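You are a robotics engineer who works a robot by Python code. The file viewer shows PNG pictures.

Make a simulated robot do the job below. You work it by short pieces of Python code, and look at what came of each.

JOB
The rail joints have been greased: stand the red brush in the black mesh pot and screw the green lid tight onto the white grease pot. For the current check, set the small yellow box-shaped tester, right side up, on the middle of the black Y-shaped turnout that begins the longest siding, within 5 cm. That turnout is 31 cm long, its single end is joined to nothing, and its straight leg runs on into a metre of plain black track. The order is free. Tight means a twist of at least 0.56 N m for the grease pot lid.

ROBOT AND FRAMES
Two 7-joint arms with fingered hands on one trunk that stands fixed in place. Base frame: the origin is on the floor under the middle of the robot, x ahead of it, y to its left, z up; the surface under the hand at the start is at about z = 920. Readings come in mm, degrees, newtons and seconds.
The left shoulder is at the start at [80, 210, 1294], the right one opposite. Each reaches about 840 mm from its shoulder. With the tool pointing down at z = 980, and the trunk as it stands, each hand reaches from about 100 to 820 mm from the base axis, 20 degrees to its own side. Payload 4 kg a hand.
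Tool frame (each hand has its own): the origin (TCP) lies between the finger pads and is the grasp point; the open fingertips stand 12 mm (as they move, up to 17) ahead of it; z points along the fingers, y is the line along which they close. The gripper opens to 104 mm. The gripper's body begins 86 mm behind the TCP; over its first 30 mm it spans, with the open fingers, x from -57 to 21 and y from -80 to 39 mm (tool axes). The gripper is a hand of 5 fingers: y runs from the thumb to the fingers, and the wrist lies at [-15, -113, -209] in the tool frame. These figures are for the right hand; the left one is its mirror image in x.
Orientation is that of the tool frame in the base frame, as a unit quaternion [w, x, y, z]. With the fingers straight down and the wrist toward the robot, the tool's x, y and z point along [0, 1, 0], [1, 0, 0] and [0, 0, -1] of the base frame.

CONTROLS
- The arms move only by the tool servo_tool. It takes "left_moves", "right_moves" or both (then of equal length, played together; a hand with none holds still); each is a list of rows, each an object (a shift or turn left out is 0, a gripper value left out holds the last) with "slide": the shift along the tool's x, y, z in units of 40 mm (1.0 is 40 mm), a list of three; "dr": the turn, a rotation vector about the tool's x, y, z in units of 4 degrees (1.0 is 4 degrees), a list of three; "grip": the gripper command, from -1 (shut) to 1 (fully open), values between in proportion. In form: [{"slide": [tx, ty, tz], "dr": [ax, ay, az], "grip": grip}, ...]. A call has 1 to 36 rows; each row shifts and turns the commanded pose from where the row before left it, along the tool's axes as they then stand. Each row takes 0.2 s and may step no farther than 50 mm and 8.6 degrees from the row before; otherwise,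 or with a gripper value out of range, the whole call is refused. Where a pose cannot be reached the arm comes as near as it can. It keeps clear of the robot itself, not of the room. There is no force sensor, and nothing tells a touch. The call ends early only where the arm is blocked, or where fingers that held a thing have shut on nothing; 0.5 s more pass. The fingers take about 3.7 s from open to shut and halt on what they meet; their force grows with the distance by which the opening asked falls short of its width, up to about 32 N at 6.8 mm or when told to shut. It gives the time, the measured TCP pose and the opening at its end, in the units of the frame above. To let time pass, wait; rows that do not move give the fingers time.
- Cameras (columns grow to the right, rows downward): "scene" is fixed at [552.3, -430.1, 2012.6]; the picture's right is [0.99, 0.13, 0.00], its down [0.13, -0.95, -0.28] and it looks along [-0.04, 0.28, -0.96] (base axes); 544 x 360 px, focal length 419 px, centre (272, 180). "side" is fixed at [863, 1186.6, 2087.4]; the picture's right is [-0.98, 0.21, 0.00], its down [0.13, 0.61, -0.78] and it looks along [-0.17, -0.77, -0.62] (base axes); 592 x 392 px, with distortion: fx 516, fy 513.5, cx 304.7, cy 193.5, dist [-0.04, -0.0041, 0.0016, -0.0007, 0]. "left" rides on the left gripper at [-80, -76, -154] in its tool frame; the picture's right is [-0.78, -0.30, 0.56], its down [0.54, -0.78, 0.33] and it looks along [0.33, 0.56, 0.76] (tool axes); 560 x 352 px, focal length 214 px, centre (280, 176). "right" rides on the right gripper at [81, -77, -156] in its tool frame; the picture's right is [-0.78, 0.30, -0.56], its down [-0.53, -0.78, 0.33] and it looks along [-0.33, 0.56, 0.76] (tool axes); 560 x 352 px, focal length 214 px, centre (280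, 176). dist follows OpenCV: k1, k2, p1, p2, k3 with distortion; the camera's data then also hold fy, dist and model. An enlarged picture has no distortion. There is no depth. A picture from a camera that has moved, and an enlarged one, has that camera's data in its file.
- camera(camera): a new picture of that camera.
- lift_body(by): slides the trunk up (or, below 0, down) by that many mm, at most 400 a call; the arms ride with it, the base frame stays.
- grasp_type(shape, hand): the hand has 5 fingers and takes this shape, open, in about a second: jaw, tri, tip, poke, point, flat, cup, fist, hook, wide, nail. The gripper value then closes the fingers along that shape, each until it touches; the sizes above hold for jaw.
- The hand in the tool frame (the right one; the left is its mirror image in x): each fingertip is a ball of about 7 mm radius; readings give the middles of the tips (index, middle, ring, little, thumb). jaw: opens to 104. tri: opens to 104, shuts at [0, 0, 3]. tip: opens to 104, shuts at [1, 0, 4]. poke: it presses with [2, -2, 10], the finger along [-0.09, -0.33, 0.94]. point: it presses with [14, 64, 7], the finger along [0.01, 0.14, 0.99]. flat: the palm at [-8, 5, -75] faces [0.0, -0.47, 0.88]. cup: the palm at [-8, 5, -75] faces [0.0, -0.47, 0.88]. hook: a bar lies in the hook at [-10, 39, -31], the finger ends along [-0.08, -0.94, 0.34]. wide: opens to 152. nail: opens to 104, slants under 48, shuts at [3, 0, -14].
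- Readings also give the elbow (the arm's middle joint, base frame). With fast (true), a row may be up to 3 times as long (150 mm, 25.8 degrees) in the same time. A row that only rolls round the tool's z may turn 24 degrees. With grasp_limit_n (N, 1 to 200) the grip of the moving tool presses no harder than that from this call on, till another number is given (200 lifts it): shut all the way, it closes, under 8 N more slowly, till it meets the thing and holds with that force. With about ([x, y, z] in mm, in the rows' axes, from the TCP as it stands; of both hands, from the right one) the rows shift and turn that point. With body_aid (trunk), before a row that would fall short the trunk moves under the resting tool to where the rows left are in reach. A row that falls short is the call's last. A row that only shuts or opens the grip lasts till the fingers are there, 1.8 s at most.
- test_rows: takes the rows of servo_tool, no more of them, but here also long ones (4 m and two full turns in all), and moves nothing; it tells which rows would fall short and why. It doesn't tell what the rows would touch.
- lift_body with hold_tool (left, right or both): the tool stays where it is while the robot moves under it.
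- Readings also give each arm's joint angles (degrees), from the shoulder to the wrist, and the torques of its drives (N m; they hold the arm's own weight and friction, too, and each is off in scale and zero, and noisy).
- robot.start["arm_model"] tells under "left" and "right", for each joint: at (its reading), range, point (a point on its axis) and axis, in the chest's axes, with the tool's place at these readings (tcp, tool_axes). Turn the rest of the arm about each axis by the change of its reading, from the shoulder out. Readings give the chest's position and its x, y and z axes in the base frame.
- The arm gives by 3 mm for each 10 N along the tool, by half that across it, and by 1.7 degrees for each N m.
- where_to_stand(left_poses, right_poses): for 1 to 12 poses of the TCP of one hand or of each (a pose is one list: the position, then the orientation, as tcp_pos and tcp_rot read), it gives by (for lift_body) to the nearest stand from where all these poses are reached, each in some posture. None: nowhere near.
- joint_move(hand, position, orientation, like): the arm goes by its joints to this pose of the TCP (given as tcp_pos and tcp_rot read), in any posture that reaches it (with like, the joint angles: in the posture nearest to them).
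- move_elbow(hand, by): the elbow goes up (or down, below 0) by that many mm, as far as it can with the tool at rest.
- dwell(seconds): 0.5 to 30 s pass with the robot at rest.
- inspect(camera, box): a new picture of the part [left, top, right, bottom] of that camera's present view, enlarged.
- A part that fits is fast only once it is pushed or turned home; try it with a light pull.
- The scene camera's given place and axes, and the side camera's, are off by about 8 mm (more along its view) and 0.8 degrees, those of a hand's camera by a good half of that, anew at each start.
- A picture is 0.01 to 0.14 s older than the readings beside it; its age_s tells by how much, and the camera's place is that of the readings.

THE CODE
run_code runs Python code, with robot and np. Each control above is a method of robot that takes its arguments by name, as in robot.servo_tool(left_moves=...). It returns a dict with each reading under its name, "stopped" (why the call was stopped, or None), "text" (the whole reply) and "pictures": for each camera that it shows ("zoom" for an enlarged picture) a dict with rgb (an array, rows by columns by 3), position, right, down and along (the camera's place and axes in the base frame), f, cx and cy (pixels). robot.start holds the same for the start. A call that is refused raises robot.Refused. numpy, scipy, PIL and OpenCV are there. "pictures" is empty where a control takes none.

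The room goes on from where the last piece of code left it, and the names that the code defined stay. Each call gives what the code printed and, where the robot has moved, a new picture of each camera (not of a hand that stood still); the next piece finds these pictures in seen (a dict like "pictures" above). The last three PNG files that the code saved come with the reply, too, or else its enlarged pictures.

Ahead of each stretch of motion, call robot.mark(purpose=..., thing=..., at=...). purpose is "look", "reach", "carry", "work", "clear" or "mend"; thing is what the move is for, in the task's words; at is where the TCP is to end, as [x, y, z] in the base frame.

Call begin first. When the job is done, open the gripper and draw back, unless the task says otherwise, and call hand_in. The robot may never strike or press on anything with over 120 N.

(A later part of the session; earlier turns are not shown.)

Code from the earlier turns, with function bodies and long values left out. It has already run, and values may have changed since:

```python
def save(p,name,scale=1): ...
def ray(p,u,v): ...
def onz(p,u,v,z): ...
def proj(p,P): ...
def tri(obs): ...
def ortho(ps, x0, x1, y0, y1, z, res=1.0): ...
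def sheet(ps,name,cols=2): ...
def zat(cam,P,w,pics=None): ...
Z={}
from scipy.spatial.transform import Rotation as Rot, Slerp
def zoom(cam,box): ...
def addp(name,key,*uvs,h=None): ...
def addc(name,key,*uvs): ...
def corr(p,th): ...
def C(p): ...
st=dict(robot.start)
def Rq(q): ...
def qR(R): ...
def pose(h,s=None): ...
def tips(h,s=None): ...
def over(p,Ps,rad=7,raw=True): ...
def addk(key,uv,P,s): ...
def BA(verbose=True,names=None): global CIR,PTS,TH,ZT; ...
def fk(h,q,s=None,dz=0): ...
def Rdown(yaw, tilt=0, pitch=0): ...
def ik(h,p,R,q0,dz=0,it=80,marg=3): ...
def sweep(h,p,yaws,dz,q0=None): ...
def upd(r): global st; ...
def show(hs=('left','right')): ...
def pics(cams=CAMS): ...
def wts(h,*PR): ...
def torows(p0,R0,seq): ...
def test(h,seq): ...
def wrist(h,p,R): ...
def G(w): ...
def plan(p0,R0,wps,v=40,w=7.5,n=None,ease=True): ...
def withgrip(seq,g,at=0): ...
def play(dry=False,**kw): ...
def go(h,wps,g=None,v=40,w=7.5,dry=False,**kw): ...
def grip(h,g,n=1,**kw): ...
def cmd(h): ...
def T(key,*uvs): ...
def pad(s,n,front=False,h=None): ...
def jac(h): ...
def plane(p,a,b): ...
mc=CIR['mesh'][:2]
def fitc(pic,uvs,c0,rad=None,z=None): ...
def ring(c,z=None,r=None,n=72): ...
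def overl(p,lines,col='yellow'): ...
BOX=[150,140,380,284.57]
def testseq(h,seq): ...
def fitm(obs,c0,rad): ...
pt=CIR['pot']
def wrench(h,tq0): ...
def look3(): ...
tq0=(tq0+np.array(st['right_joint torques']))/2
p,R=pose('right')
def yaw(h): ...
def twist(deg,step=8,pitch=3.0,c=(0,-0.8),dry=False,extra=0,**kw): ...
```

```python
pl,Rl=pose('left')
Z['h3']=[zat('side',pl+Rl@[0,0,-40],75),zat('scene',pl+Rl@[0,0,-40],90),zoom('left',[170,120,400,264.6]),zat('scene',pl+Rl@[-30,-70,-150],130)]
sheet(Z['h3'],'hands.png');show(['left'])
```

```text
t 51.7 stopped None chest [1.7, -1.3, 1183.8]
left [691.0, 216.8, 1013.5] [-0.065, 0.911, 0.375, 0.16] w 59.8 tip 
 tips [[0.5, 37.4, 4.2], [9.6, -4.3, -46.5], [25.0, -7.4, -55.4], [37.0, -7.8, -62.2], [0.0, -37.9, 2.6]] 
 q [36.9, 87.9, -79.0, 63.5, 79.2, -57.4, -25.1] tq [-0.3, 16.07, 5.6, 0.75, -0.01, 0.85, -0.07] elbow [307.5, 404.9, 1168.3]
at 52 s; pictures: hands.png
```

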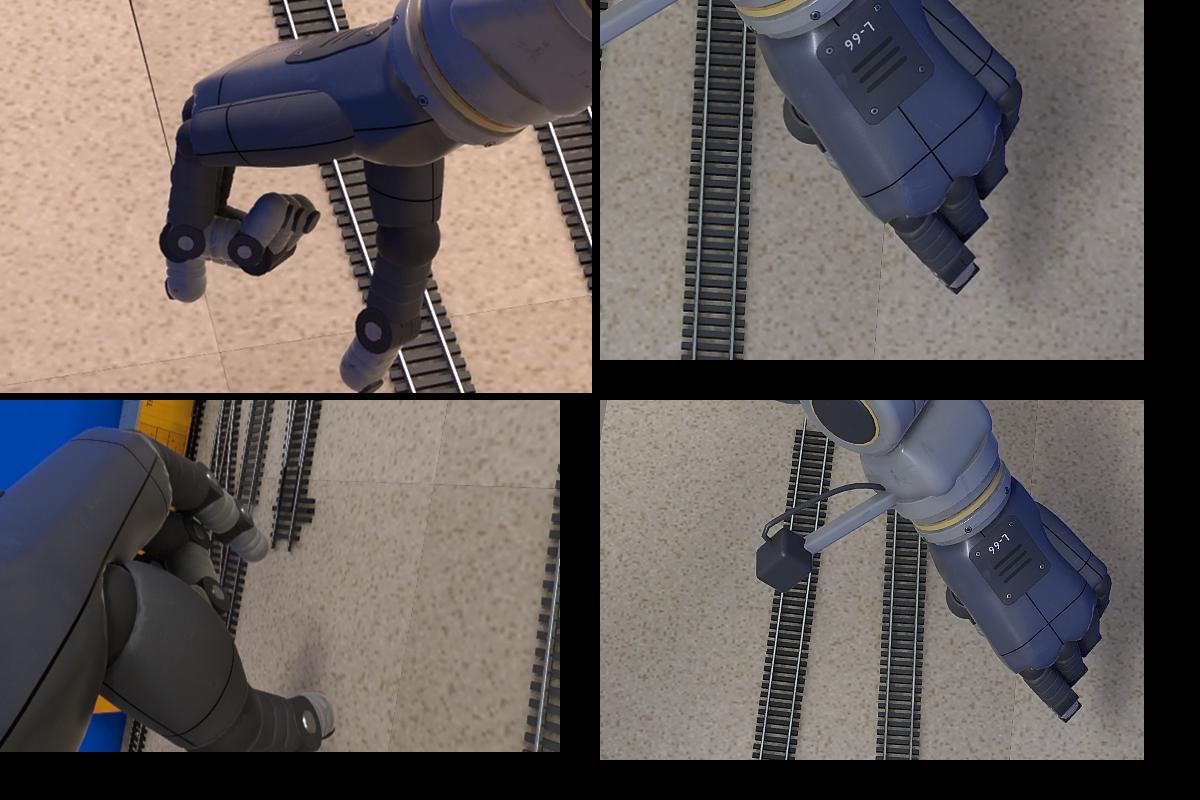

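```python
def tx(pic,uv,x,P):
    p,R=P; o,d=ray(C(pic),*uv); o=R.T@(o-p); d=R.T@d; t=(x-o[0])/d[0]
    return (o+d*t).round(0), round(t/pic['f'],3)
PL=pose('left')
a=Z['h3'][0]
for n,uv,x in (('idx tip',(187,284),0),('th tip',(360,371),0),('th IP',(373,331),8),('th MCP',(408,243),0),('th base',(405,165),0),('lit PIP',(185,243),47),('lit DIP',(245,252),45),('lit tip',(268,211),37),('lit MCP',(197,140),44),('mid DIP',(258,256),10),('flange',(440,75),15)): print(n,tx(a,uv,x,PL))
a=Z['h3'][2]
for n,uv,x in (('idx tip',(255,149),0),('idx DIP',(245,117),-9),('idx PIP',(212,79),-11),('mid DIP',(218,193),2.5),('th IP',(308,321),-8)): print('hc',n,tx(a,uv,x,PL))
P5=(np.array([812.5,33.8,939.7]),Rq([-0.092,0.896,0.222,0.373]));a=Z['t5'][1]
for n,uv,x in (('idx tip',(235,150),0),('idx DIP',(242,103),5.5),('th IP',(378,214),8),('th tip',(350,267),0),('th MCP',(442,140),0),('lit PIP',(253,48),47),('ring PIP',(245,66),34),('lit DIP',(301,72),45),('ring DIP',(305,96),33),('mid DIP',(315,118),12)): print('t5',n,tx(a,uv,x,P5))
print('cam',PL[1].T@(onz(C(Z['h3'][3]),184,162,(PL[0]+PL[1]@[-84,-83,-164])[2])-PL[0]))
PR=pose('right');a=Z['p6'][0]
for n,uv,x in (('idx DIP',(317,58),16),('idx PIP',(357,19),15),('th IP',(260,305),8)): print('R',n,tx(a,uv,x,PR))
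a=Z['p5'][1];PR5=(np.array([478.3,-450.5,967.6]),Rdown(110))
for n,uv,x in (('mid DIP',(335,273),-16),('mid PIP',(350,213),-17)): print('R',n,tx(a,uv,x,PR5))
```

```text
idx tip (array([ 0., 35.,  5.]), np.float64(0.365))
th tip (array([  0., -39.,   5.]), np.float64(0.358))
th IP (array([  8., -44., -18.]), np.float64(0.353))
th MCP (array([  0., -46., -51.]), np.float64(0.35))
th base (array([  0., -39., -79.]), np.float64(0.348))
lit PIP (array([ 47.,  14., -41.]), np.float64(0.348))
lit DIP (array([ 45.,  -8., -47.]), np.float64(0.346))
lit tip (array([ 37.,  -9., -61.]), np.float64(0.345))
lit MCP (array([ 44.,  19., -78.]), np.float64(0.345))
mid DIP (array([ 10.,   5., -26.]), np.float64(0.356))
flange (array([  15.,  -51., -125.]), np.float64(0.338))
hc idx tip (array([ 0., 38., 10.]), np.float64(0.438))
hc idx DIP (array([-9., 41., -8.]), np.float64(0.41))
hc idx PIP (array([-11.,  49., -29.]), np.float64(0.391))
hc mid DIP (array([  2.,   6., -26.]), np.float64(0.356))
hc th IP (array([ -8., -44., -13.]), np.float64(0.332))
t5 idx tip (array([ 0., 36.,  5.]), np.float64(0.381))
t5 idx DIP (array([  6.,  41., -12.]), np.float64(0.38))
t5 th IP (array([  8., -44., -18.]), np.float64(0.367))
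t5 th tip (array([  0., -40.,   6.]), np.float64(0.37))
t5 th MCP (array([  0., -43., -52.]), np.float64(0.367))
t5 lit PIP (array([ 47.,  16., -43.]), np.float64(0.367))
t5 ring PIP (array([ 34.,  26., -32.]), np.float64(0.371))
t5 lit DIP (array([ 45.,  -8., -48.]), np.float64(0.364))
t5 ring DIP (array([ 33.,  -5., -39.]), np.float64(0.367))
t5 mid DIP (array([ 12.,   2., -29.]), np.float64(0.372))
cam [ -86.83272018  -88.50570491 -165.03381731]
R idx DIP (array([16., 51.,  2.]), np.float64(0.386))
R idx PIP (array([ 15.,  61., -18.]), np.float64(0.373))
R th IP (array([  8., -40.,  -8.]), np.float64(0.305))
R mid DIP (array([-16.,  47.,  -4.]), np.float64(0.326))
R mid PIP (array([-17.,  56., -33.]), np.float64(0.322))
at 52 s; pictures: none, as the robot has not moved
```

```python
def chain(name,*pts,step=4):
    out=[]
    for a,b in zip(pts[:-1],pts[1:]):
        a=np.array(a,float);b=np.array(b,float);n=max(2,int(np.linalg.norm((b-a)[:3])/max(step,a[3]/2))+1)
        out+=[(name,a+(b-a)*t) for t in np.linspace(0,1,n)]
    return out
def body():
    m=chain('ring',(28,26,-75,9),(27,24,-32,8),(26,-3,-38,7.5),(25,-7,-56,7))+chain('little',(44,19,-78,10),(40,15,-42,8),(38,-8,-47,7.5),(37,-8,-62,7))
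    m+=chain('palm',(46,12,-82,12),(44,-25,-105,13))+chain('palm',(-10,22,-76,13),(-8,-30,-108,16))+chain('palm',(10,26,-76,13),(10,-35,-112,18))+chain('palm',(28,24,-78,13),(28,-35,-112,18))
    m+=chain('wrist',(15,-60,-138,36),(15,-90,-178,38),(15,-113,-209,44))
    m+=chain('cam',(-85,-85,-165,23),(-84,-85,-165,23))+chain('brk',(-80,-85,-168,8),(-15,-85,-172,8))+chain('cable',(-92,-98,-185,5),(-70,-105,-195,5),(-25,-100,-190,5))
    return m
ML=body()+chain('index',(0,35,4,7),(-1.5,42,-11,7.5),(-3,49,-31,8),(-8,27,-72,9))+chain('thumb',(0,-36,3,7.5),(0,-43,-16,8.5),(0,-44,-51,11),(0,-39,-79,15))+chain('middle',(11,29,-73,9),(11,30,-28,8),(10,4,-28,7.5),(9.6,-4,-47,7))
MR=body()+chain('index',(-8.4,34,4,7),(-8.4,48,-4,7.5),(-8,56,-28,8),(-8,27,-72,9))+chain('middle',(9,34,4,7),(9,48,-4,7.5),(10,56,-30,8),(11,29,-73,9))+chain('thumb',(0,-38,3,7.5),(0,-43,-16,8.5),(0,-44,-51,11),(0,-39,-79,15))
NL=np.array([n for n,_ in ML]);SL=np.array([a for _,a in ML]);NR=np.array([n for n,_ in MR]);SR=np.array([a for _,a in MR])*[-1,1,1,1]
def W(S,p,R): return np.c_[p+S[:,:3]@R.T,S[:,3]]
PC=np.array([479.5,-451.2])
def envc(A):
    r=np.linalg.norm(A[:,:2]-PC,axis=1)
    tab=A[:,2]-A[:,3]-919
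    trk=np.hypot(np.maximum(0,np.maximum(523.5-A[:,0],A[:,0]-554)),np.maximum(0,A[:,2]-923.5))-A[:,3]
    pot=np.hypot(np.maximum(r-29,0),np.maximum(0,A[:,2]-962))-A[:,3]; pot[(NL=='index')|(NL=='thumb')]=99
    lid=np.hypot(np.maximum(r-32.5,0),np.maximum(0,np.maximum(A[:,2]-966,952.5-A[:,2])))-A[:,3]
    return [round(float(a.min()),1) for a in (tab,trk,pot,lid)]
def hh(A,B):
    D=np.linalg.norm(A[:,None,:3]-B[None,:,:3],axis=2)-A[:,None,3]-B[None,:,3]; i,j=np.unravel_index(D.argmin(),D.shape); return D[i,j],NL[i],NR[j]
def Lpose(psi,th,b,h):
    R=Rdown(psi,-(90-th)); f=R[:,2]*[1,1,0];f/=np.linalg.norm(f)
    return np.array([*PC,919+h])-b*f-3.5*R[:,2],R
ys=list(range(110,-201,-10))
print(' '*48,' '.join('%4d'%y for y in ys))
for psi,th,b,h in ((0,30,4,17),(0,33,4,14),(0,36,5,12),(0,40,6,10),(0,45,7,10),(0,25,3,21),(0,33,8,14),(-20,34,5,13),(20,34,5,13)):
    p,R=Lpose(psi,th,b,h);A=W(SL,p,R)
    print((psi,th,b,h),envc(A),int(np.linalg.norm(wrist('left',p,R)-[79,211,1184])),' '.join('%4d'%round(hh(A,W(SR,np.array([*PC,965]),Rdown(y)))[0]) for y in ys))
p,R=Lpose(0,36,5,12);A=W(SL,p,R)
print([(y,)+tuple(map(str,hh(A,W(SR,np.array([*PC,965]),Rdown(y)))[1:])) for y in ys])
```

```text
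110  100   90   80   70   60   50   40   30   20   10    0  -10  -20  -30  -40  -50  -60  -70  -80  -90 -100 -110 -120 -130 -140 -150 -160 -170 -180 -190 -200
(0, 30, 4, 17) [-2.9, 8.2, -0.0, 2.7] 569    2    0   -3   -4   -4   -4   -2   -3   -3    1    3   -3   -5    3    2    2    4    6    6    2    1    2    4    5    5    5    3    3    5    5    3    1
(0, 33, 4, 14) [-2.8, 5.9, -0.4, 3.4] 571    1   -3   -6   -6   -6   -6   -4   -4   -3    1    1   -9   -8    3    3    2    2    0    3    2    1    3    4    5    4    4    4    4    7    7    4    1
(0, 36, 5, 12) [-1.6, 4.5, 0.1, 3.8] 573   -1   -5   -8   -8   -8   -8   -5   -5   -3    1   -5  -14  -10    3    3    2   -4   -6   -2    2    1    3    2    4    3    4    5    5    8    8    5    2
(0, 40, 6, 10) [0.6, 3.4, 0.3, 3.5] 577   -4   -9  -11  -12  -12  -12   -7   -7   -5    0  -13  -18  -10    6    1   -8  -14  -14   -8    1    0    0   -1    1    2    3    5    6    9    9    5    1
(0, 45, 7, 10) [2.6, 3.4, 0.1, 1.2] 583   -7  -12  -16  -16  -15  -17  -11  -10   -8  -10  -21  -18   -5   -3  -14  -23  -26  -22  -12   -2   -3   -5   -5   -4   -2    0    3    4    7    6    3   -2
(0, 25, 3, 21) [-4.0, 11.6, -0.5, 1.5] 568    2    1    0    0   -1   -3   -2   -3   -2    0    1    3    3    1    0    1    4    8    6    2    0    2    3    3    4    4    1    1    3    3    2    0
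(0, 33, 8, 14) [-2.8, 5.9, 3.6, 5.6] 568    4    1   -2   -3   -3   -2   -1   -1    0    4    4   -8   -8    2    5    4    5    2    5    4    3    4    6    7    7    6    5    6    9    9    7    4
(-20, 34, 5, 13) [-2.7, -2.0, 0.4, 4.2] 590    0    0    1   -3   -6   -6   -6   -6   -3   -4   -2    1    0  -11   -9    3    3    3    1   -1    1    3    2    3    4    5    4    5    5    5    8    8
(20, 34, 5, 13) [-2.7, 8.1, 0.4, 4.2] 589   -6   -6   -6   -6   -3   -4   -2    1    0  -11   -9    3    3    3    1   -1    1    3    2    3    4    5    4    5    5    5    8    8    5    2   -1    0
[(110, 'palm', 'middle'), (100, 'palm', 'middle'), (90, 'palm', 'middle'), (80, 'palm', 'middle'), (70, 'palm', 'index'), (60, 'palm', 'index'), (50, 'index', 'index'), (40, 'index', 'index'), (30, 'index', 'index'), (20, 'index', 'index'), (10, 'cam', 'cam'), (0, 'cam', 'cam'), (-10, 'cam', 'cam'), (-20, 'cam', 'cam'), (-30, 'thumb', 'thumb'), (-40, 'cam', 'wrist'), (-50, 'cam', 'wrist'), (-60, 'cam', 'wrist'), (-70, 'cam', 'wrist'), (-80, 'middle', 'thumb'), (-90, 'middle', 'thumb'), (-100, 'middle', 'thumb'), (-110, 'palm', 'thumb'), (-120, 'index', 'thumb'), (-130, 'index', 'thumb'), (-140, 'index', 'thumb'), (-150, 'index', 'thumb'), (-160, 'index', 'thumb'), (-170, 'index', 'thumb'), (-180, 'thumb', 'middle'), (-190, 'thumb', 'middle'), (-200, 'thumb', 'middle')]
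at 52 s; pictures: none, as the robot has not moved
```

```python
tq1=np.array(st['right_joint torques'])
r=upd(robot.servo_tool(right_moves=[{'slide':[0,0,1.5/40],'grip':-1},{'slide':[0,0,1.5/40]},{'slide':[0,0,1.5/40]}],grasp_limit_n=28))
show(['right']);print(wrench('right',tq1))
tq2=np.array(st['right_joint torques'])
twist(24)
show(['right']);print(wrench('right',tq2),-jac('right')[5].round(2))
Z['p7']=look3()
sheet([Z['p7'][0],overl(Z['p7'][1],[ring(pt,966,32)]),overl(Z['p7'][2],[ring(pt,966,32)]),Z['p7'][3]],'l2.png')
```

```text
t 52.5 stopped None chest [2.7, 0.7, 1183.2]
right [479.5, -449.8, 964.7] [0.002, 0.105, 0.994, 0.001] w 50.7 tri 
 tips [[7.5, 33.7, 3.6], [-9.0, 33.1, 3.2], [-25.4, -4.5, -66.5], [-36.9, -6.5, -69.8], [-1.2, -37.2, 2.6]] 
 q [67.5, 85.7, -82.8, 50.7, 119.2, -95.2, -92.6] tq [-1.56, 9.32, 2.05, 0.74, -0.02, 0.01, -0.14] elbow [176.3, -494.5, 1158.4]
(array([-0.88, -2.65, -2.49, -0.56, -0.57,  0.25, -0.1 ]), 6.6)
yaw 54.0 stopped None
t 53.5 stopped None chest [2.9, -1.1, 1181.5]
right [479.6, -449.8, 964.4] [0.002, 0.309, 0.951, -0.001] w 50.5 tri 
 tips [[7.5, 33.7, 3.6], [-9.0, 33.1, 3.2], [-25.4, -4.5, -66.5], [-36.9, -6.5, -69.8], [-1.2, -37.2, 2.6]] 
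 q [77.5, 84.8, -83.4, 65.8, 116.5, -78.8, -68.6] tq [-0.12, 9.12, 3.04, 1.38, 0.06, -0.05, -0.04] elbow [123.8, -506.1, 1154.4]
(array([ 1.44, -0.2 ,  0.99,  0.64,  0.08, -0.06,  0.1 ]), -1.3) [ 1.    0.    0.09 -0.99 -0.07  0.56  0.8 ]
at 53 s; pictures: scene, right, side, l2.png
```

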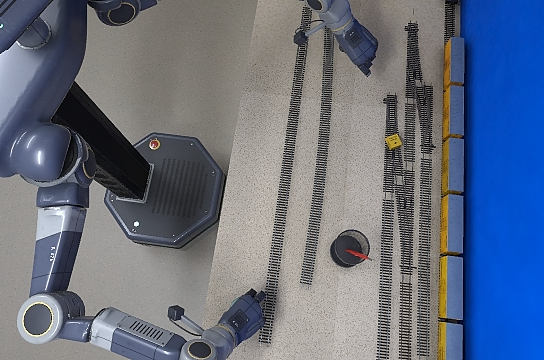

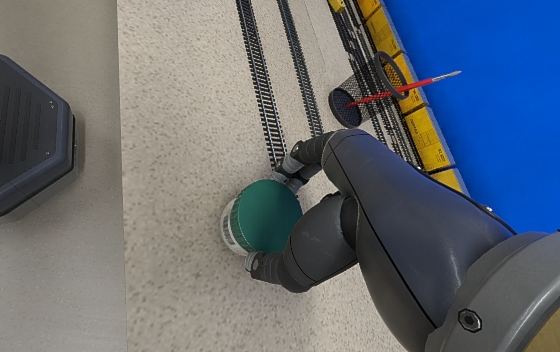

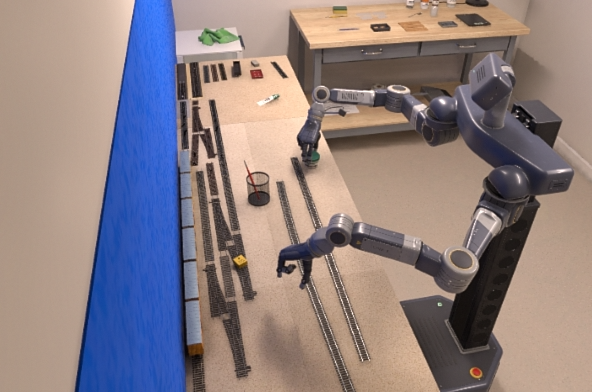

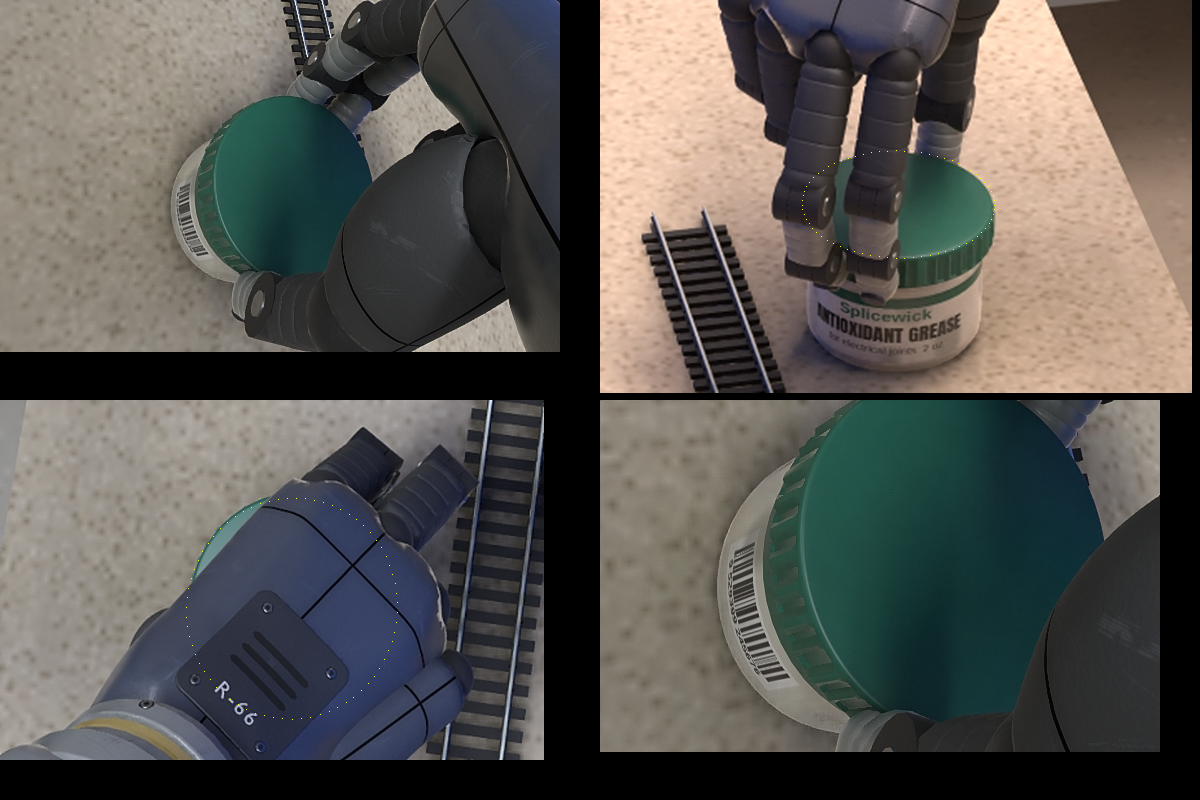

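```python
twist(80,step=10,pitch=4)
show(['right'])
Z['p8']=look3()
sheet([Z['p8'][0],overl(Z['p8'][1],[ring(pt,966,32)]),overl(Z['p8'][2],[ring(pt,966,32)]),Z['p8'][3]],'l2.png')
```

```text
yaw -26.0 stopped None
t 55.4 stopped None chest [2.2, 0.3, 1182.8]
right [480.1, -451.0, 964.9] [0.0, 0.848, 0.53, 0.003] w 50.5 tri 
 tips [[7.5, 33.7, 3.6], [-9.0, 33.1, 3.2], [-25.4, -4.5, -66.5], [-36.8, -6.1, -70.7], [-1.2, -37.2, 2.6]] 
 q [84.4, 99.8, -100.4, 100.2, 68.5, -51.7, 53.3] tq [-1.24, 8.7, 3.36, 0.22, -0.04, 0.26, -0.07] elbow [90.6, -507.9, 1237.9]
at 55 s; pictures: scene, right, side, l2.png
```

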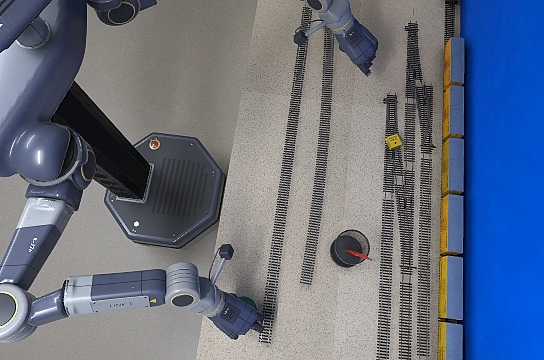

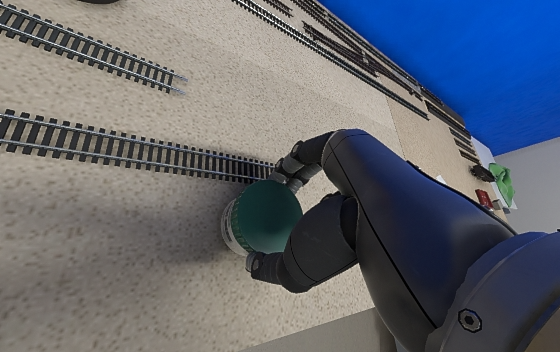

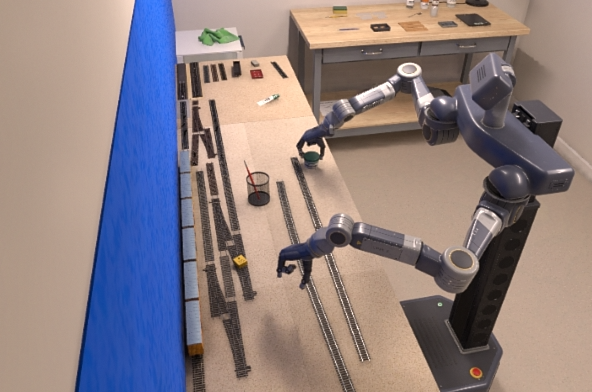

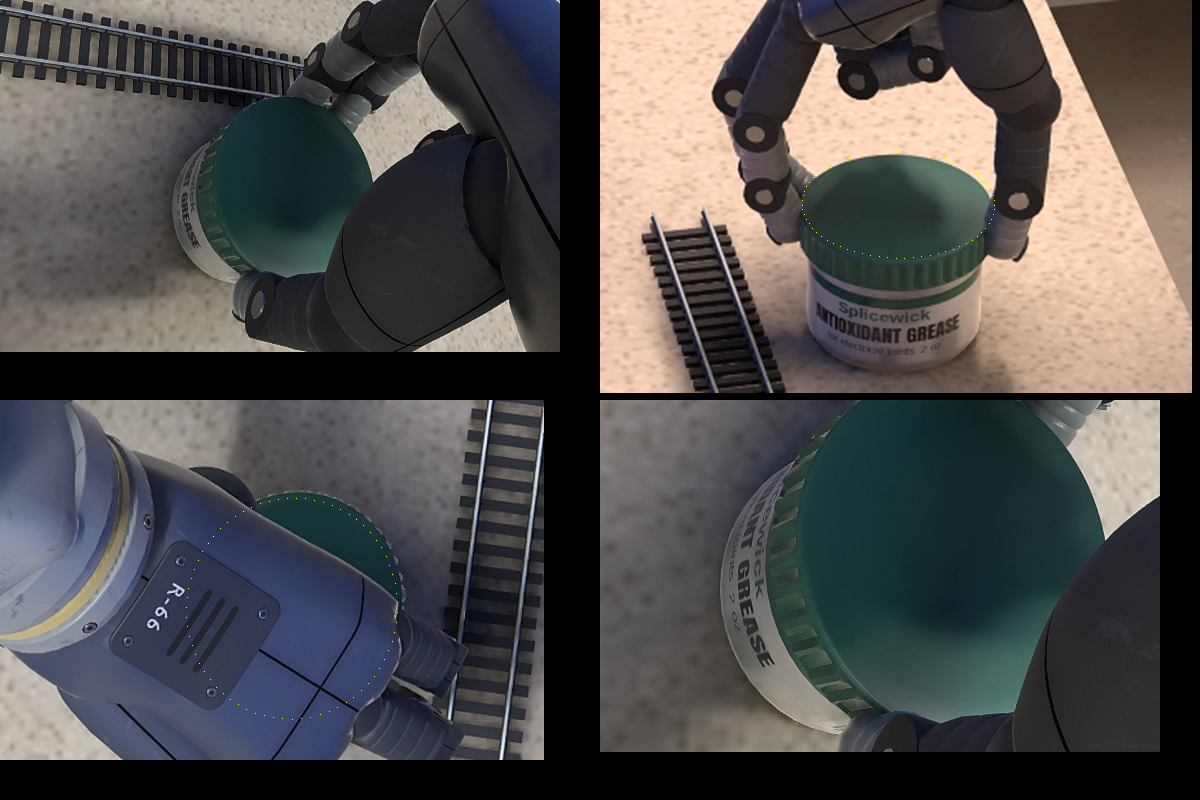

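```python
twist(84,step=10,pitch=4)
show(['right'])
Z['p9']=look3()
sheet([Z['p9'][0],overl(Z['p9'][1],[ring(pt,966,32)]),overl(Z['p9'][2],[ring(pt,966,32)]),Z['p9'][3]],'l2.png')
for a in (60,70,80,90): print(a); twist(a,dry=True)
```

```text
yaw -109.8 stopped None
t 57.5 stopped None chest [3.0, 0.6, 1182.1]
right [479.7, -451.7, 963.8] [0.001, 0.985, -0.172, 0.003] w 50.1 tri 
 tips [[9.1, 34.0, 3.8], [-9.0, 33.1, 3.2], [-25.4, -4.5, -66.5], [-37.1, -6.0, -70.4], [-1.2, -37.2, 2.6]] 
 q [55.1, 98.7, -102.8, 78.4, 73.2, -103.7, 130.5] tq [-0.68, 8.44, 2.7, -1.2, 0.43, 0.22, -0.07] elbow [233.6, -463.4, 1230.4]
60
every row is in reach
right fingertips at the last pose, as now bent (base frame): [[446.0, -466.0, 953.0], [443.0, -448.0, 954.0], [478.0, -426.0, 1023.0], [478.0, -414.0, 1027.0], [515.0, -444.0, 954.0]]
70
every row is in reach
right fingertips at the last pose, as now bent (base frame): [[444.0, -460.0, 953.0], [444.0, -442.0, 954.0], [482.0, -426.0, 1023.0], [485.0, -414.0, 1027.0], [515.0, -450.0, 954.0]]
80
every row is in reach
right fingertips at the last pose, as now bent (base frame): [[443.0, -454.0, 953.0], [447.0, -436.0, 954.0], [487.0, -427.0, 1023.0], [491.0, -416.0, 1027.0], [515.0, -456.0, 954.0]]
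90
right hand would fall short: row 12 (row 12: joint 3, 6, 7 at its end (1 is at the shoulder); short by 1.0 mm and 7.0 degrees; another posture of the arm reaches the last pose; with body_aid the robot looks for a place from which the rows are in reach)
right fingertips at the last pose, as now bent (base frame): [[443.0, -447.0, 953.0], [450.0, -431.0, 954.0], [491.0, -429.0, 1023.0], [497.0, -418.0, 1027.0], [513.0, -463.0, 954.0]]
at 58 s; pictures: scene, right, side, l2.png
```

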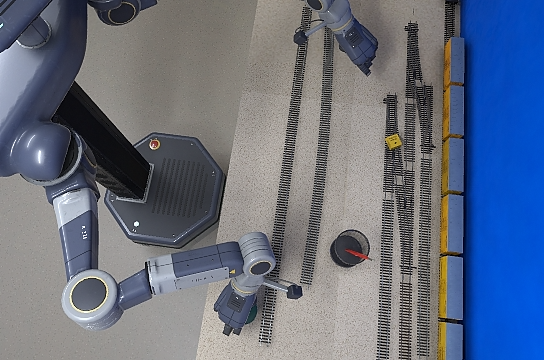

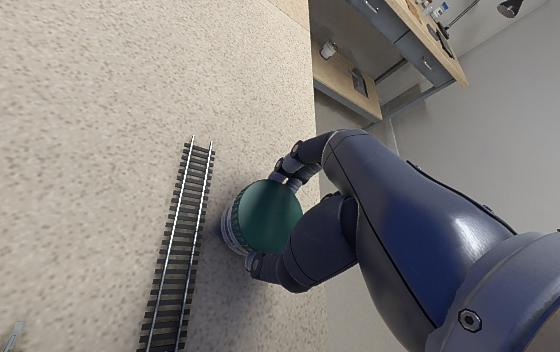

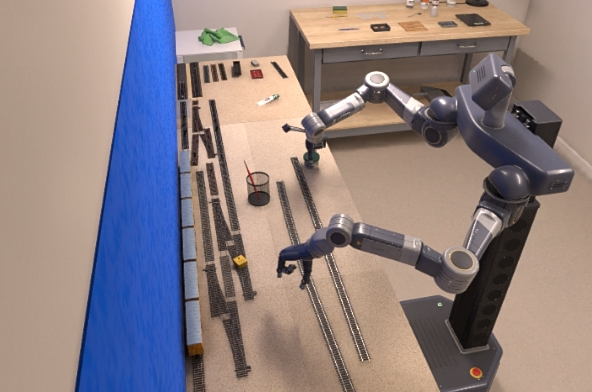

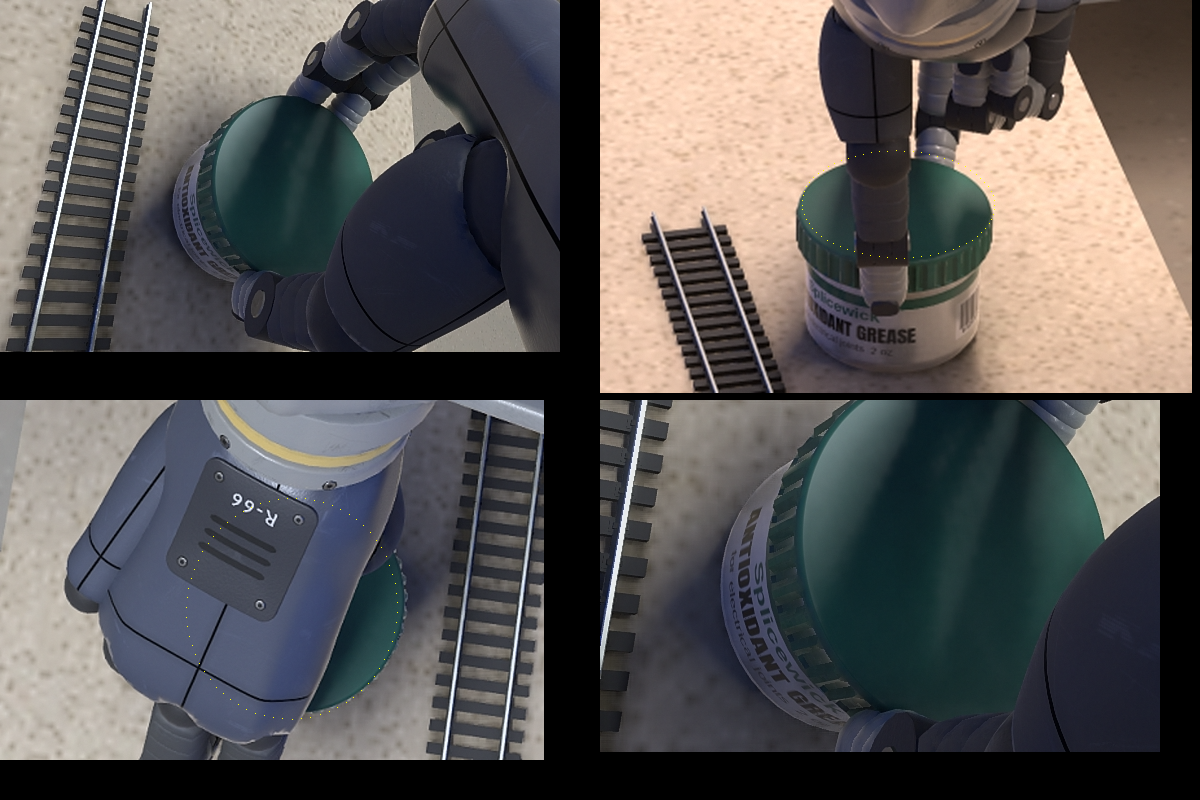

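```python
b,c=Z['p9'][1:3]
Lc,e=fitm([(b,198,212),(b,391,212),(b,310,158),(b,325,259),(c,403,212),(c,362,298),(c,390,163),(c,318,313)],[480,-451,964],31.7);print(Lc,e)
PC=Lc[:2].copy()
def arm(h,q):
    P=fk(h,q)[2]; return np.array([[*(P[3]+(P[5]-P[3])*t),45] for t in np.linspace(0,1,10)]+[[*(P[1]+(P[3]-P[1])*t),55] for t in np.linspace(0,1,8)])
NR2=np.concatenate([NR,['arm']*18])
def hh(A,B):
    D=np.linalg.norm(A[:,None,:3]-B[None,:,:3],axis=2)-A[:,None,3]-B[None,:,3]; i,j=np.unravel_index(D.argmin(),D.shape); return round(float(D[i,j]),1),str(NL[i]) if i<len(NL) else 'arm',str(NR2[j])
RS={};q=st['right_joint angles']
for y in list(range(-110,-191,-10))+list(range(-100,-29,-10)):
    if y==-100: q=st['right_joint angles']
    q,e=ik('right',np.array([*PC,964]),Rdown(y),q,marg=0); RS[y]=np.vstack([W(SR,np.array([*PC,963.5]),Rdown(y)),arm('right',q)])
def Lpose(psi,th,b,h,roll=0):
    R=Rdown(psi,-(90-th)); f=R[:,2]*[1,1,0];f/=np.linalg.norm(f)
    R=Rot.from_rotvec(np.radians(roll)*f).as_matrix()@R
    return np.array([*PC,919+h])-b*f-3.5*R[:,2],R
BB=np.vstack([RS[y] for y in range(-100,-191,-10)])
from scipy.spatial.distance import cdist
res=[]
for psi in (0,8):
 for th in (32,35,38,41):
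  for b in (5,7):
   for h in (11,13,15,17):
    for roll in (-4,0,4):
        p,R=Lpose(psi,th,b,h,roll);A=W(SL,p,R);ec=envc(A)
        d=(cdist(A[:,:3],BB[:,:3])-A[:,None,3]-BB[None,:,3]).min()
        res.append((round(min(ec[0],ec[1],ec[2]+1,ec[3],d),1),(psi,th,b,h,roll),ec,round(d,1)))
res.sort(reverse=True)
for r in res[:14]: print(r)
```

```text
[ 479.7 -451.3  964.2   31.7] 0.97
Traceback (most recent call last):
  File "code47", line 18, in <module>
    BB=np.vstack([RS[y] for y in range(-100,-191,-10)])
                  ~~^^^
KeyError: -100
at 58 s; pictures: none, as the robot has not moved
```

```python
q=st['right_joint angles']
for y in range(-100,-29,10):
    q,e=ik('right',np.array([*PC,964]),Rdown(y),q,marg=0); RS[y]=np.vstack([W(SR,np.array([*PC,963.5]),Rdown(y)),arm('right',q)])
BB=np.vstack([RS[y] for y in range(-100,-191,-10)])
from scipy.spatial.distance import cdist
res=[]
for psi in (0,8):
 for th in (32,35,38,41):
  for b in (5,7):
   for h in (11,13,15,17):
    for roll in (-4,0,4):
        p,R=Lpose(psi,th,b,h,roll);A=W(SL,p,R);ec=envc(A)
        d=float((cdist(A[:,:3],BB[:,:3])-A[:,None,3]-BB[None,:,3]).min())
        res.append((round(min(ec[0],ec[1],ec[2]+1,ec[3],d),1),(psi,th,b,h,roll),ec,round(d,1)))
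res.sort(reverse=True)
for r in res[:14]: print(r)
p,R=Lpose(0,36,7,15);A=W(SL,p,R);print(envc(A))
for y in sorted(RS): print(y,hh(A,RS[y]))
for n in set(NL): print(n,(A[NL==n,2]-A[NL==n,3]-919).min().round(1))
```

```text
(0.6, (8, 38, 7, 13, 0), [1.5, 6.0, 1.7, 3.1], 0.6)
(0.5, (8, 38, 7, 11, 4), [0.5, 6.3, 1.6, 4.5], 0.7)
(0.5, (0, 38, 7, 11, 4), [0.5, 5.4, 1.6, 4.5], 0.7)
(0.3, (8, 35, 7, 15, 0), [0.3, 7.3, 2.2, 3.1], 0.8)
(0.3, (0, 35, 7, 15, 0), [0.3, 6.5, 2.2, 3.1], 0.5)
(0.2, (8, 38, 7, 13, 4), [2.5, 7.7, 1.6, 2.9], 0.2)
(0.2, (0, 38, 7, 13, 0), [1.5, 5.0, 1.7, 3.1], 0.2)
(0.0, (0, 38, 7, 13, 4), [2.5, 6.8, 1.6, 2.9], 0.0)
(-0.2, (8, 35, 7, 15, 4), [1.4, 9.2, 2.2, 2.9], -0.2)
(-0.2, (0, 38, 7, 13, -4), [0.5, 3.6, 1.8, 3.4], -0.2)
(-0.4, (0, 35, 7, 15, 4), [1.4, 8.5, 2.2, 2.9], -0.4)
(-0.4, (0, 35, 5, 15, 0), [0.3, 6.5, 0.3, 2.1], -0.4)
(-0.5, (8, 38, 7, 11, 0), [-0.5, 4.8, 1.7, 4.7], 1.9)
(-0.5, (8, 38, 5, 11, 0), [-0.5, 4.6, -0.3, 3.4], 0.0)
[1.4, 6.5, 2.1, 2.6]
-190 (3.0, 'thumb', 'middle')
-180 (5.6, 'thumb', 'middle')
-170 (5.7, 'index', 'thumb')
-160 (2.9, 'index', 'thumb')
-150 (2.1, 'index', 'thumb')
-140 (4.0, 'index', 'thumb')
-130 (3.2, 'index', 'thumb')
-120 (2.3, 'middle', 'thumb')
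-110 (1.4, 'middle', 'thumb')
-100 (-0.2, 'middle', 'thumb')
-90 (-1.6, 'middle', 'thumb')
-80 (0.1, 'middle', 'thumb')
-70 (-3.3, 'cam', 'wrist')
-60 (-7.8, 'cam', 'wrist')
-50 (-6.4, 'cam', 'wrist')
-40 (0.8, 'cam', 'wrist')
-30 (1.3, 'thumb', 'thumb')
wrist 50.0
ring 6.0
middle 16.6
little 1.4
cam 159.0
thumb 7.8
palm 16.0
index 7.7
cable 144.0
brk 122.3
at 58 s; pictures: none, as the robot has not moved
```

```python
pH,RH=Lpose(4,37,6,13.5,1); fH=RH[:,2]*[1,1,0];fH/=np.linalg.norm(fH)
pre=pH-42*fH+[0,0,10]
sL=plan(*pose('left'),[([500,-270,975],Rdown(-2,-45)),(pre,RH)],v=42)
q=st['left_joint angles']
for a,b,_ in sL:
    q,e=ik('left',a,b,q); A=np.vstack([W(SL,a,b),arm('left',q)])
    dm=(np.linalg.norm(A[:,:2]-mc,axis=1)-A[:,3]-41).min()
    print(a.round(),q.round(),round(e,1),envc(A[:len(SL)])[:2],hh(A,RS[-110]),round(dm),fk('left',q)[2][3].round())
play(dry=True,left=sL+plan(pre,RH,[(pH,RH)],v=12))
```

```text
[ 681.  205. 1014.] [ 36.  88. -79.  65.  79. -58. -22.] 0.2 [84.3, 126.7] (310.0, 'arm', 'arm') 387 [ 309.  405. 1167.]
[ 668.  180. 1014.] [ 36.  88. -79.  68.  78. -58. -14.] 0.0 [83.2, 115.4] (310.0, 'arm', 'arm') 365 [ 311.  403. 1166.]
[ 648.  143. 1013.] [ 35.  87. -80.  73.  76. -59.  -3.] 0.0 [81.3, 100.2] (310.0, 'arm', 'arm') 332 [ 314.  399. 1164.]
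[ 630.  105. 1011.] [ 33.  87. -80.  77.  74. -59.   8.] 0.0 [79.0, 87.2] (310.0, 'arm', 'arm') 301 [ 319.  393. 1161.]
[ 613.   67. 1009.] [ 31.  86. -80.  80.  72. -58.  18.] 0.0 [76.4, 76.9] (310.0, 'arm', 'arm') 271 [ 325.  383. 1157.]
[ 597.   28. 1007.] [ 29.  85. -80.  83.  69. -58.  29.] 0.0 [73.5, 69.8] (289.7, 'cam', 'arm') 241 [ 332.  371. 1151.]
[ 581.  -10. 1004.] [ 25.  83. -80.  84.  65. -57.  40.] 0.0 [70.4, 65.9] (259.9, 'cam', 'arm') 214 [ 340.  357. 1144.]
[ 566.  -49. 1000.] [ 22.  82. -81.  85.  61. -57.  50.] 0.0 [67.1, 62.6] (231.0, 'cam', 'arm') 188 [ 348.  339. 1135.]
[553. -87. 997.] [ 17.  80. -80.  86.  56. -57.  60.] 0.0 [63.6, 59.3] (203.1, 'cam', 'arm') 165 [ 355.  318. 1124.]
[ 540. -126.  993.] [ 13.  77. -80.  85.  51. -56.  70.] 0.0 [60.1, 58.2] (176.2, 'cam', 'arm') 145 [ 360.  295. 1113.]
[ 528. -165.  988.] [  7.  75. -80.  84.  45. -55.  80.] 0.0 [56.4, 57.3] (150.4, 'cam', 'arm') 129 [ 363.  268. 1100.]
[ 517. -204.  983.] [  2.  72. -79.  81.  40. -55.  89.] 0.0 [52.7, 51.5] (126.1, 'cam', 'arm') 118 [ 364.  240. 1087.]
[ 507. -243.  979.] [ -4.  70. -77.  78.  34. -54.  98.] 0.0 [49.0, 45.8] (103.5, 'cam', 'arm') 115 [ 361.  210. 1075.]
[ 497. -282.  973.] [-11.  68. -76.  73.  28. -52. 106.] 0.0 [44.6, 40.1] (80.7, 'cam', 'arm') 118 [ 355.  177. 1066.]
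[ 489. -321.  965.] [-19.  67. -75.  67.  21. -51. 113.] 0.0 [36.5, 32.5] (60.2, 'cam', 'arm') 129 [ 346.  142. 1062.]
[ 482. -361.  955.] [-27.  67. -73.  58.  16. -48. 120.] 0.0 [24.3, 23.4] (43.0, 'cam', 'arm') 145 [ 333.  105. 1060.]
[ 478. -387.  948.] [-33.  67. -72.  51.  12. -45. 124.] 0.0 [15.5, 18.2] (22.1, 'index', 'thumb') 159 [ 321.   79. 1061.]
[ 476. -401.  945.] [-36.  68. -72.  47.  10. -44. 127.] 0.0 [11.2, 16.1] (14.5, 'index', 'thumb') 167 [ 314.   66. 1062.]
rows [24] every row is in reach
left fingertips at the last pose, as now bent (base frame): [[521.0, -447.0, 932.0], [476.0, -404.0, 955.0], [472.0, -388.0, 947.0], [470.0, -376.0, 942.0], [446.0, -452.0, 932.0]]
at 58 s; pictures: scene, side
```

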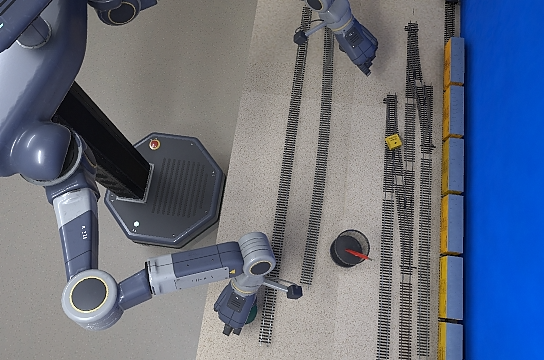

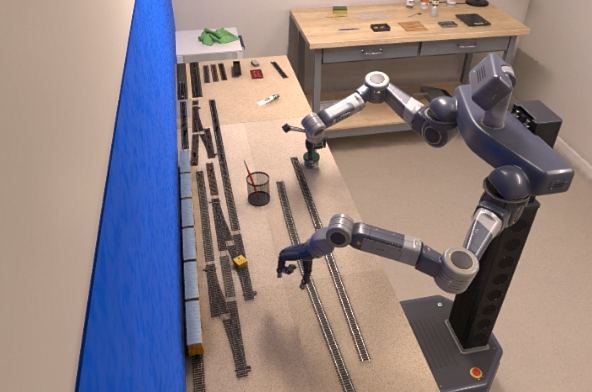

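```python
robot.mark(purpose='reach',thing='white grease pot',at=list(pH))
play(left=withgrip(sL,G(74),2))
show();print(fk('left',st['left_joint angles'])[0],tips('left')[[0,4]])
pics()
Z['q1']=[zat('left',[*PC,940],230),zat('right',[478,-425,940],260),zat('scene',[470,-400,950],110),zat('side',[470,-400,1040],130)]
sheet([overl(over(p,tips('left'),raw=False),[ring(Lc),ring(Lc,921,29)]) for p in Z['q1']],'l2.png')
```

```text
left rows 18 at [ 478.5 -403.5  946.4] err [ 2.9 -2.8  1.8] [ 0.02 -0.13  0.28] w 73.0
t 62.1 stopped None chest [3.0, -1.1, 1184.1]
left [478.5, -403.5, 946.4] [0.333, 0.612, 0.653, -0.297] w 73.0 tip 
 tips [[0.1, 43.7, 3.3], [9.6, -4.3, -46.5], [25.0, -7.4, -55.4], [37.0, -7.8, -62.2], [0.4, -44.9, 2.9]] 
 q [-36.4, 67.5, -71.3, 46.4, 9.7, -43.8, 126.6] tq [-0.11, 18.0, 3.8, 3.07, -0.59, 0.53, -0.07] elbow [312.0, 59.9, 1065.1]
right [479.8, -452.1, 963.6] [0.001, 0.985, -0.172, 0.003] w 49.9 tri 
 tips [[9.1, 34.0, 3.8], [-9.5, 32.7, 3.1], [-25.4, -4.5, -66.5], [-37.1, -6.0, -70.4], [-1.2, -37.2, 2.6]] 
 q [54.9, 98.6, -102.8, 78.2, 73.2, -103.8, 130.5] tq [0.55, 8.4, 2.17, -1.06, 0.0, 0.4, -0.1] elbow [232.7, -463.0, 1233.4]
[ 476.82516444 -403.82475191  947.97559857] [[ 522.30250237 -402.80733603  945.19542433]
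 [ 433.92894952 -408.91308103  943.45042153]]
at 62 s; pictures: scene, left, side, l2.png
```

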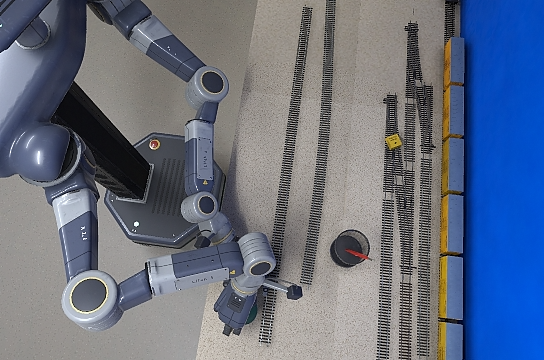

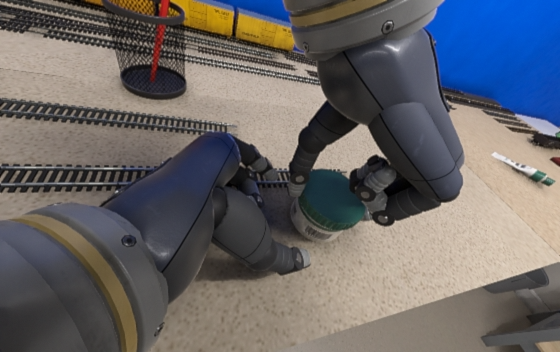

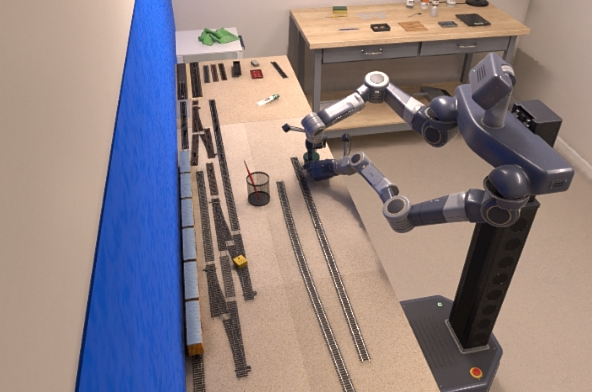

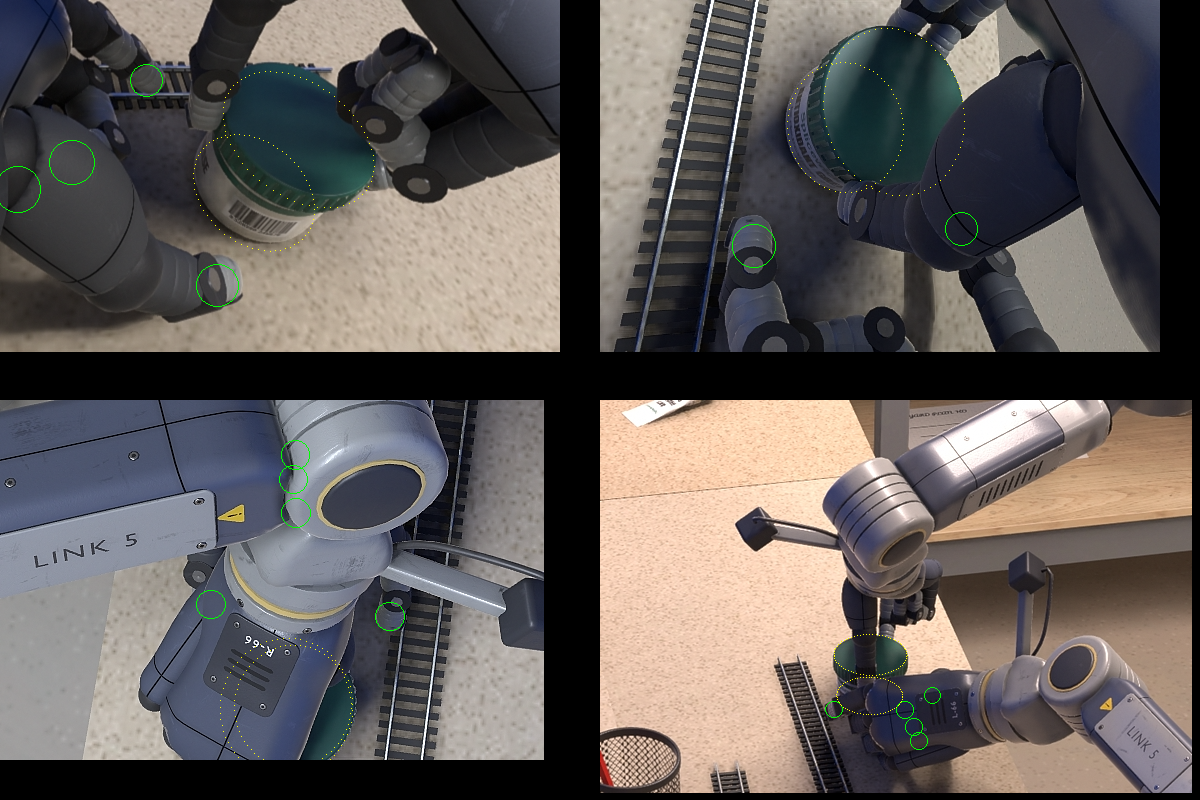

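```python
print('idx tip',T('q1',(389,616),(752,237),(148,79)),tips('left')[0])
X=T('q1',(883,327),(117,138));pl,Rl=pose('left');print('mid DIP disc',X,Rl.T@(X[0]-pl))
X=T('q1',(772,345),(86,36));print('idx PIP disc',X,Rl.T@(X[0]-pl))
X=T('q1',(198,575),(216,282),(1000,262));print('thumb IP disc',X,Rl.T@(X[0]-pl))
print('R thumb',tips('right')[4],onz(C(Z['q1'][0]),207,113,961))
print('lid in left cam',fitm([(Z['q1'][0],u,v) for u,v in ((270,61),(224,110),(320,196),(374,150),(260,174),(335,88))],Lc,31.7),Lc)
print(pH,pH-pl)
```

```text
idx tip (array([ 522.8, -404. ,  945. ]), [1.6, 1.7, 0.5]) [ 522.30250237 -402.80733603  945.19542433]
mid DIP disc (array([ 482.4, -379.4,  961.4]), [0.6, 0.6]) [  2.40509284   5.9804681  -27.91898153]
idx PIP disc (array([ 522.4, -376.3,  968.9]), [4.1, 4.1]) [ -2.88567533  46.24028935 -32.04385306]
thumb IP disc (array([ 428.8, -397.6,  962.8]), [1.8, 1.5, 1.4]) [ -8.09460608 -48.78903006 -18.109884  ]
R thumb [ 491.29286341 -416.70265468  960.95764593] [ 492.73545177 -416.56419057  961.        ]
lid in left cam (array([ 481.6, -449.5,  968.4,   31.7]), np.float64(1.01)) [ 479.7 -451.3  964.2   31.7]
[ 479.04980479 -442.52876475  934.60603177] [  0.54980479 -39.02876475 -11.79396823]
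at 62 s; pictures: none, as the robot has not moved
```

```python
tqL=np.array(st['left_joint torques']);tipsL=st['left_fingertips']
d=np.array([0.4,-38.5,-11.8])
play(left=[(pl+d*[a,a,b],RH,None) for a,b in ((.12,.3),(.32,.7),(.55,.95),(.75,1),(.9,1),(1,1))])
show();print(fk('left',st['left_joint angles'])[0],tips('left')[[0,4]],wrench('left',tqL))
def look4(key):
    pics()
    Z[key]=[zat('left',[*PC,945],170),zat('right',[*PC,945],220),zat('scene',[*PC,950],70),zat('side',[*PC,950],60)]
    sheet(Z[key],'l2.png')
look4('q2')
```

```text
left rows 6 at [ 482.2 -442.   935.2] err [3.3 0.  0.6] [0.63 0.07 0.1 ] w 73.0
t 63.7 stopped None chest [2.6, -0.6, 1184.1]
left [482.2, -442.0, 935.2] [0.328, 0.614, 0.654, -0.295] w 73.0 tip 
 tips [[0.1, 43.7, 3.3], [9.6, -4.3, -46.5], [25.0, -7.4, -55.4], [36.0, -6.9, -62.7], [0.4, -44.9, 2.9]] 
 q [-47.7, 71.0, -68.6, 27.2, 11.9, -36.1, 125.1] tq [-1.78, 15.75, 2.17, 2.66, 0.15, 0.55, -0.01] elbow [280.5, 15.2, 1081.5]
right [479.7, -452.0, 963.7] [0.001, 0.985, -0.173, 0.003] w 49.9 tri 
 tips [[9.1, 34.0, 3.8], [-9.5, 32.7, 3.1], [-25.4, -4.5, -66.5], [-37.1, -6.0, -70.4], [-1.2, -37.2, 2.6]] 
 q [54.9, 98.6, -102.9, 78.1, 73.2, -103.7, 130.5] tq [0.36, 8.34, 2.0, -0.7, 0.06, 0.32, -0.14] elbow [232.7, -463.0, 1233.4]
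[ 480.4513725  -442.23302922  936.76959857] [[ 525.99986361 -441.42628415  933.84619126]
 [ 437.60249269 -447.24722076  932.35236656]] (array([-1.67, -2.25, -1.63, -0.41,  0.74,  0.02,  0.06]), 2.4)
at 64 s; pictures: scene, left, side, l2.png
```

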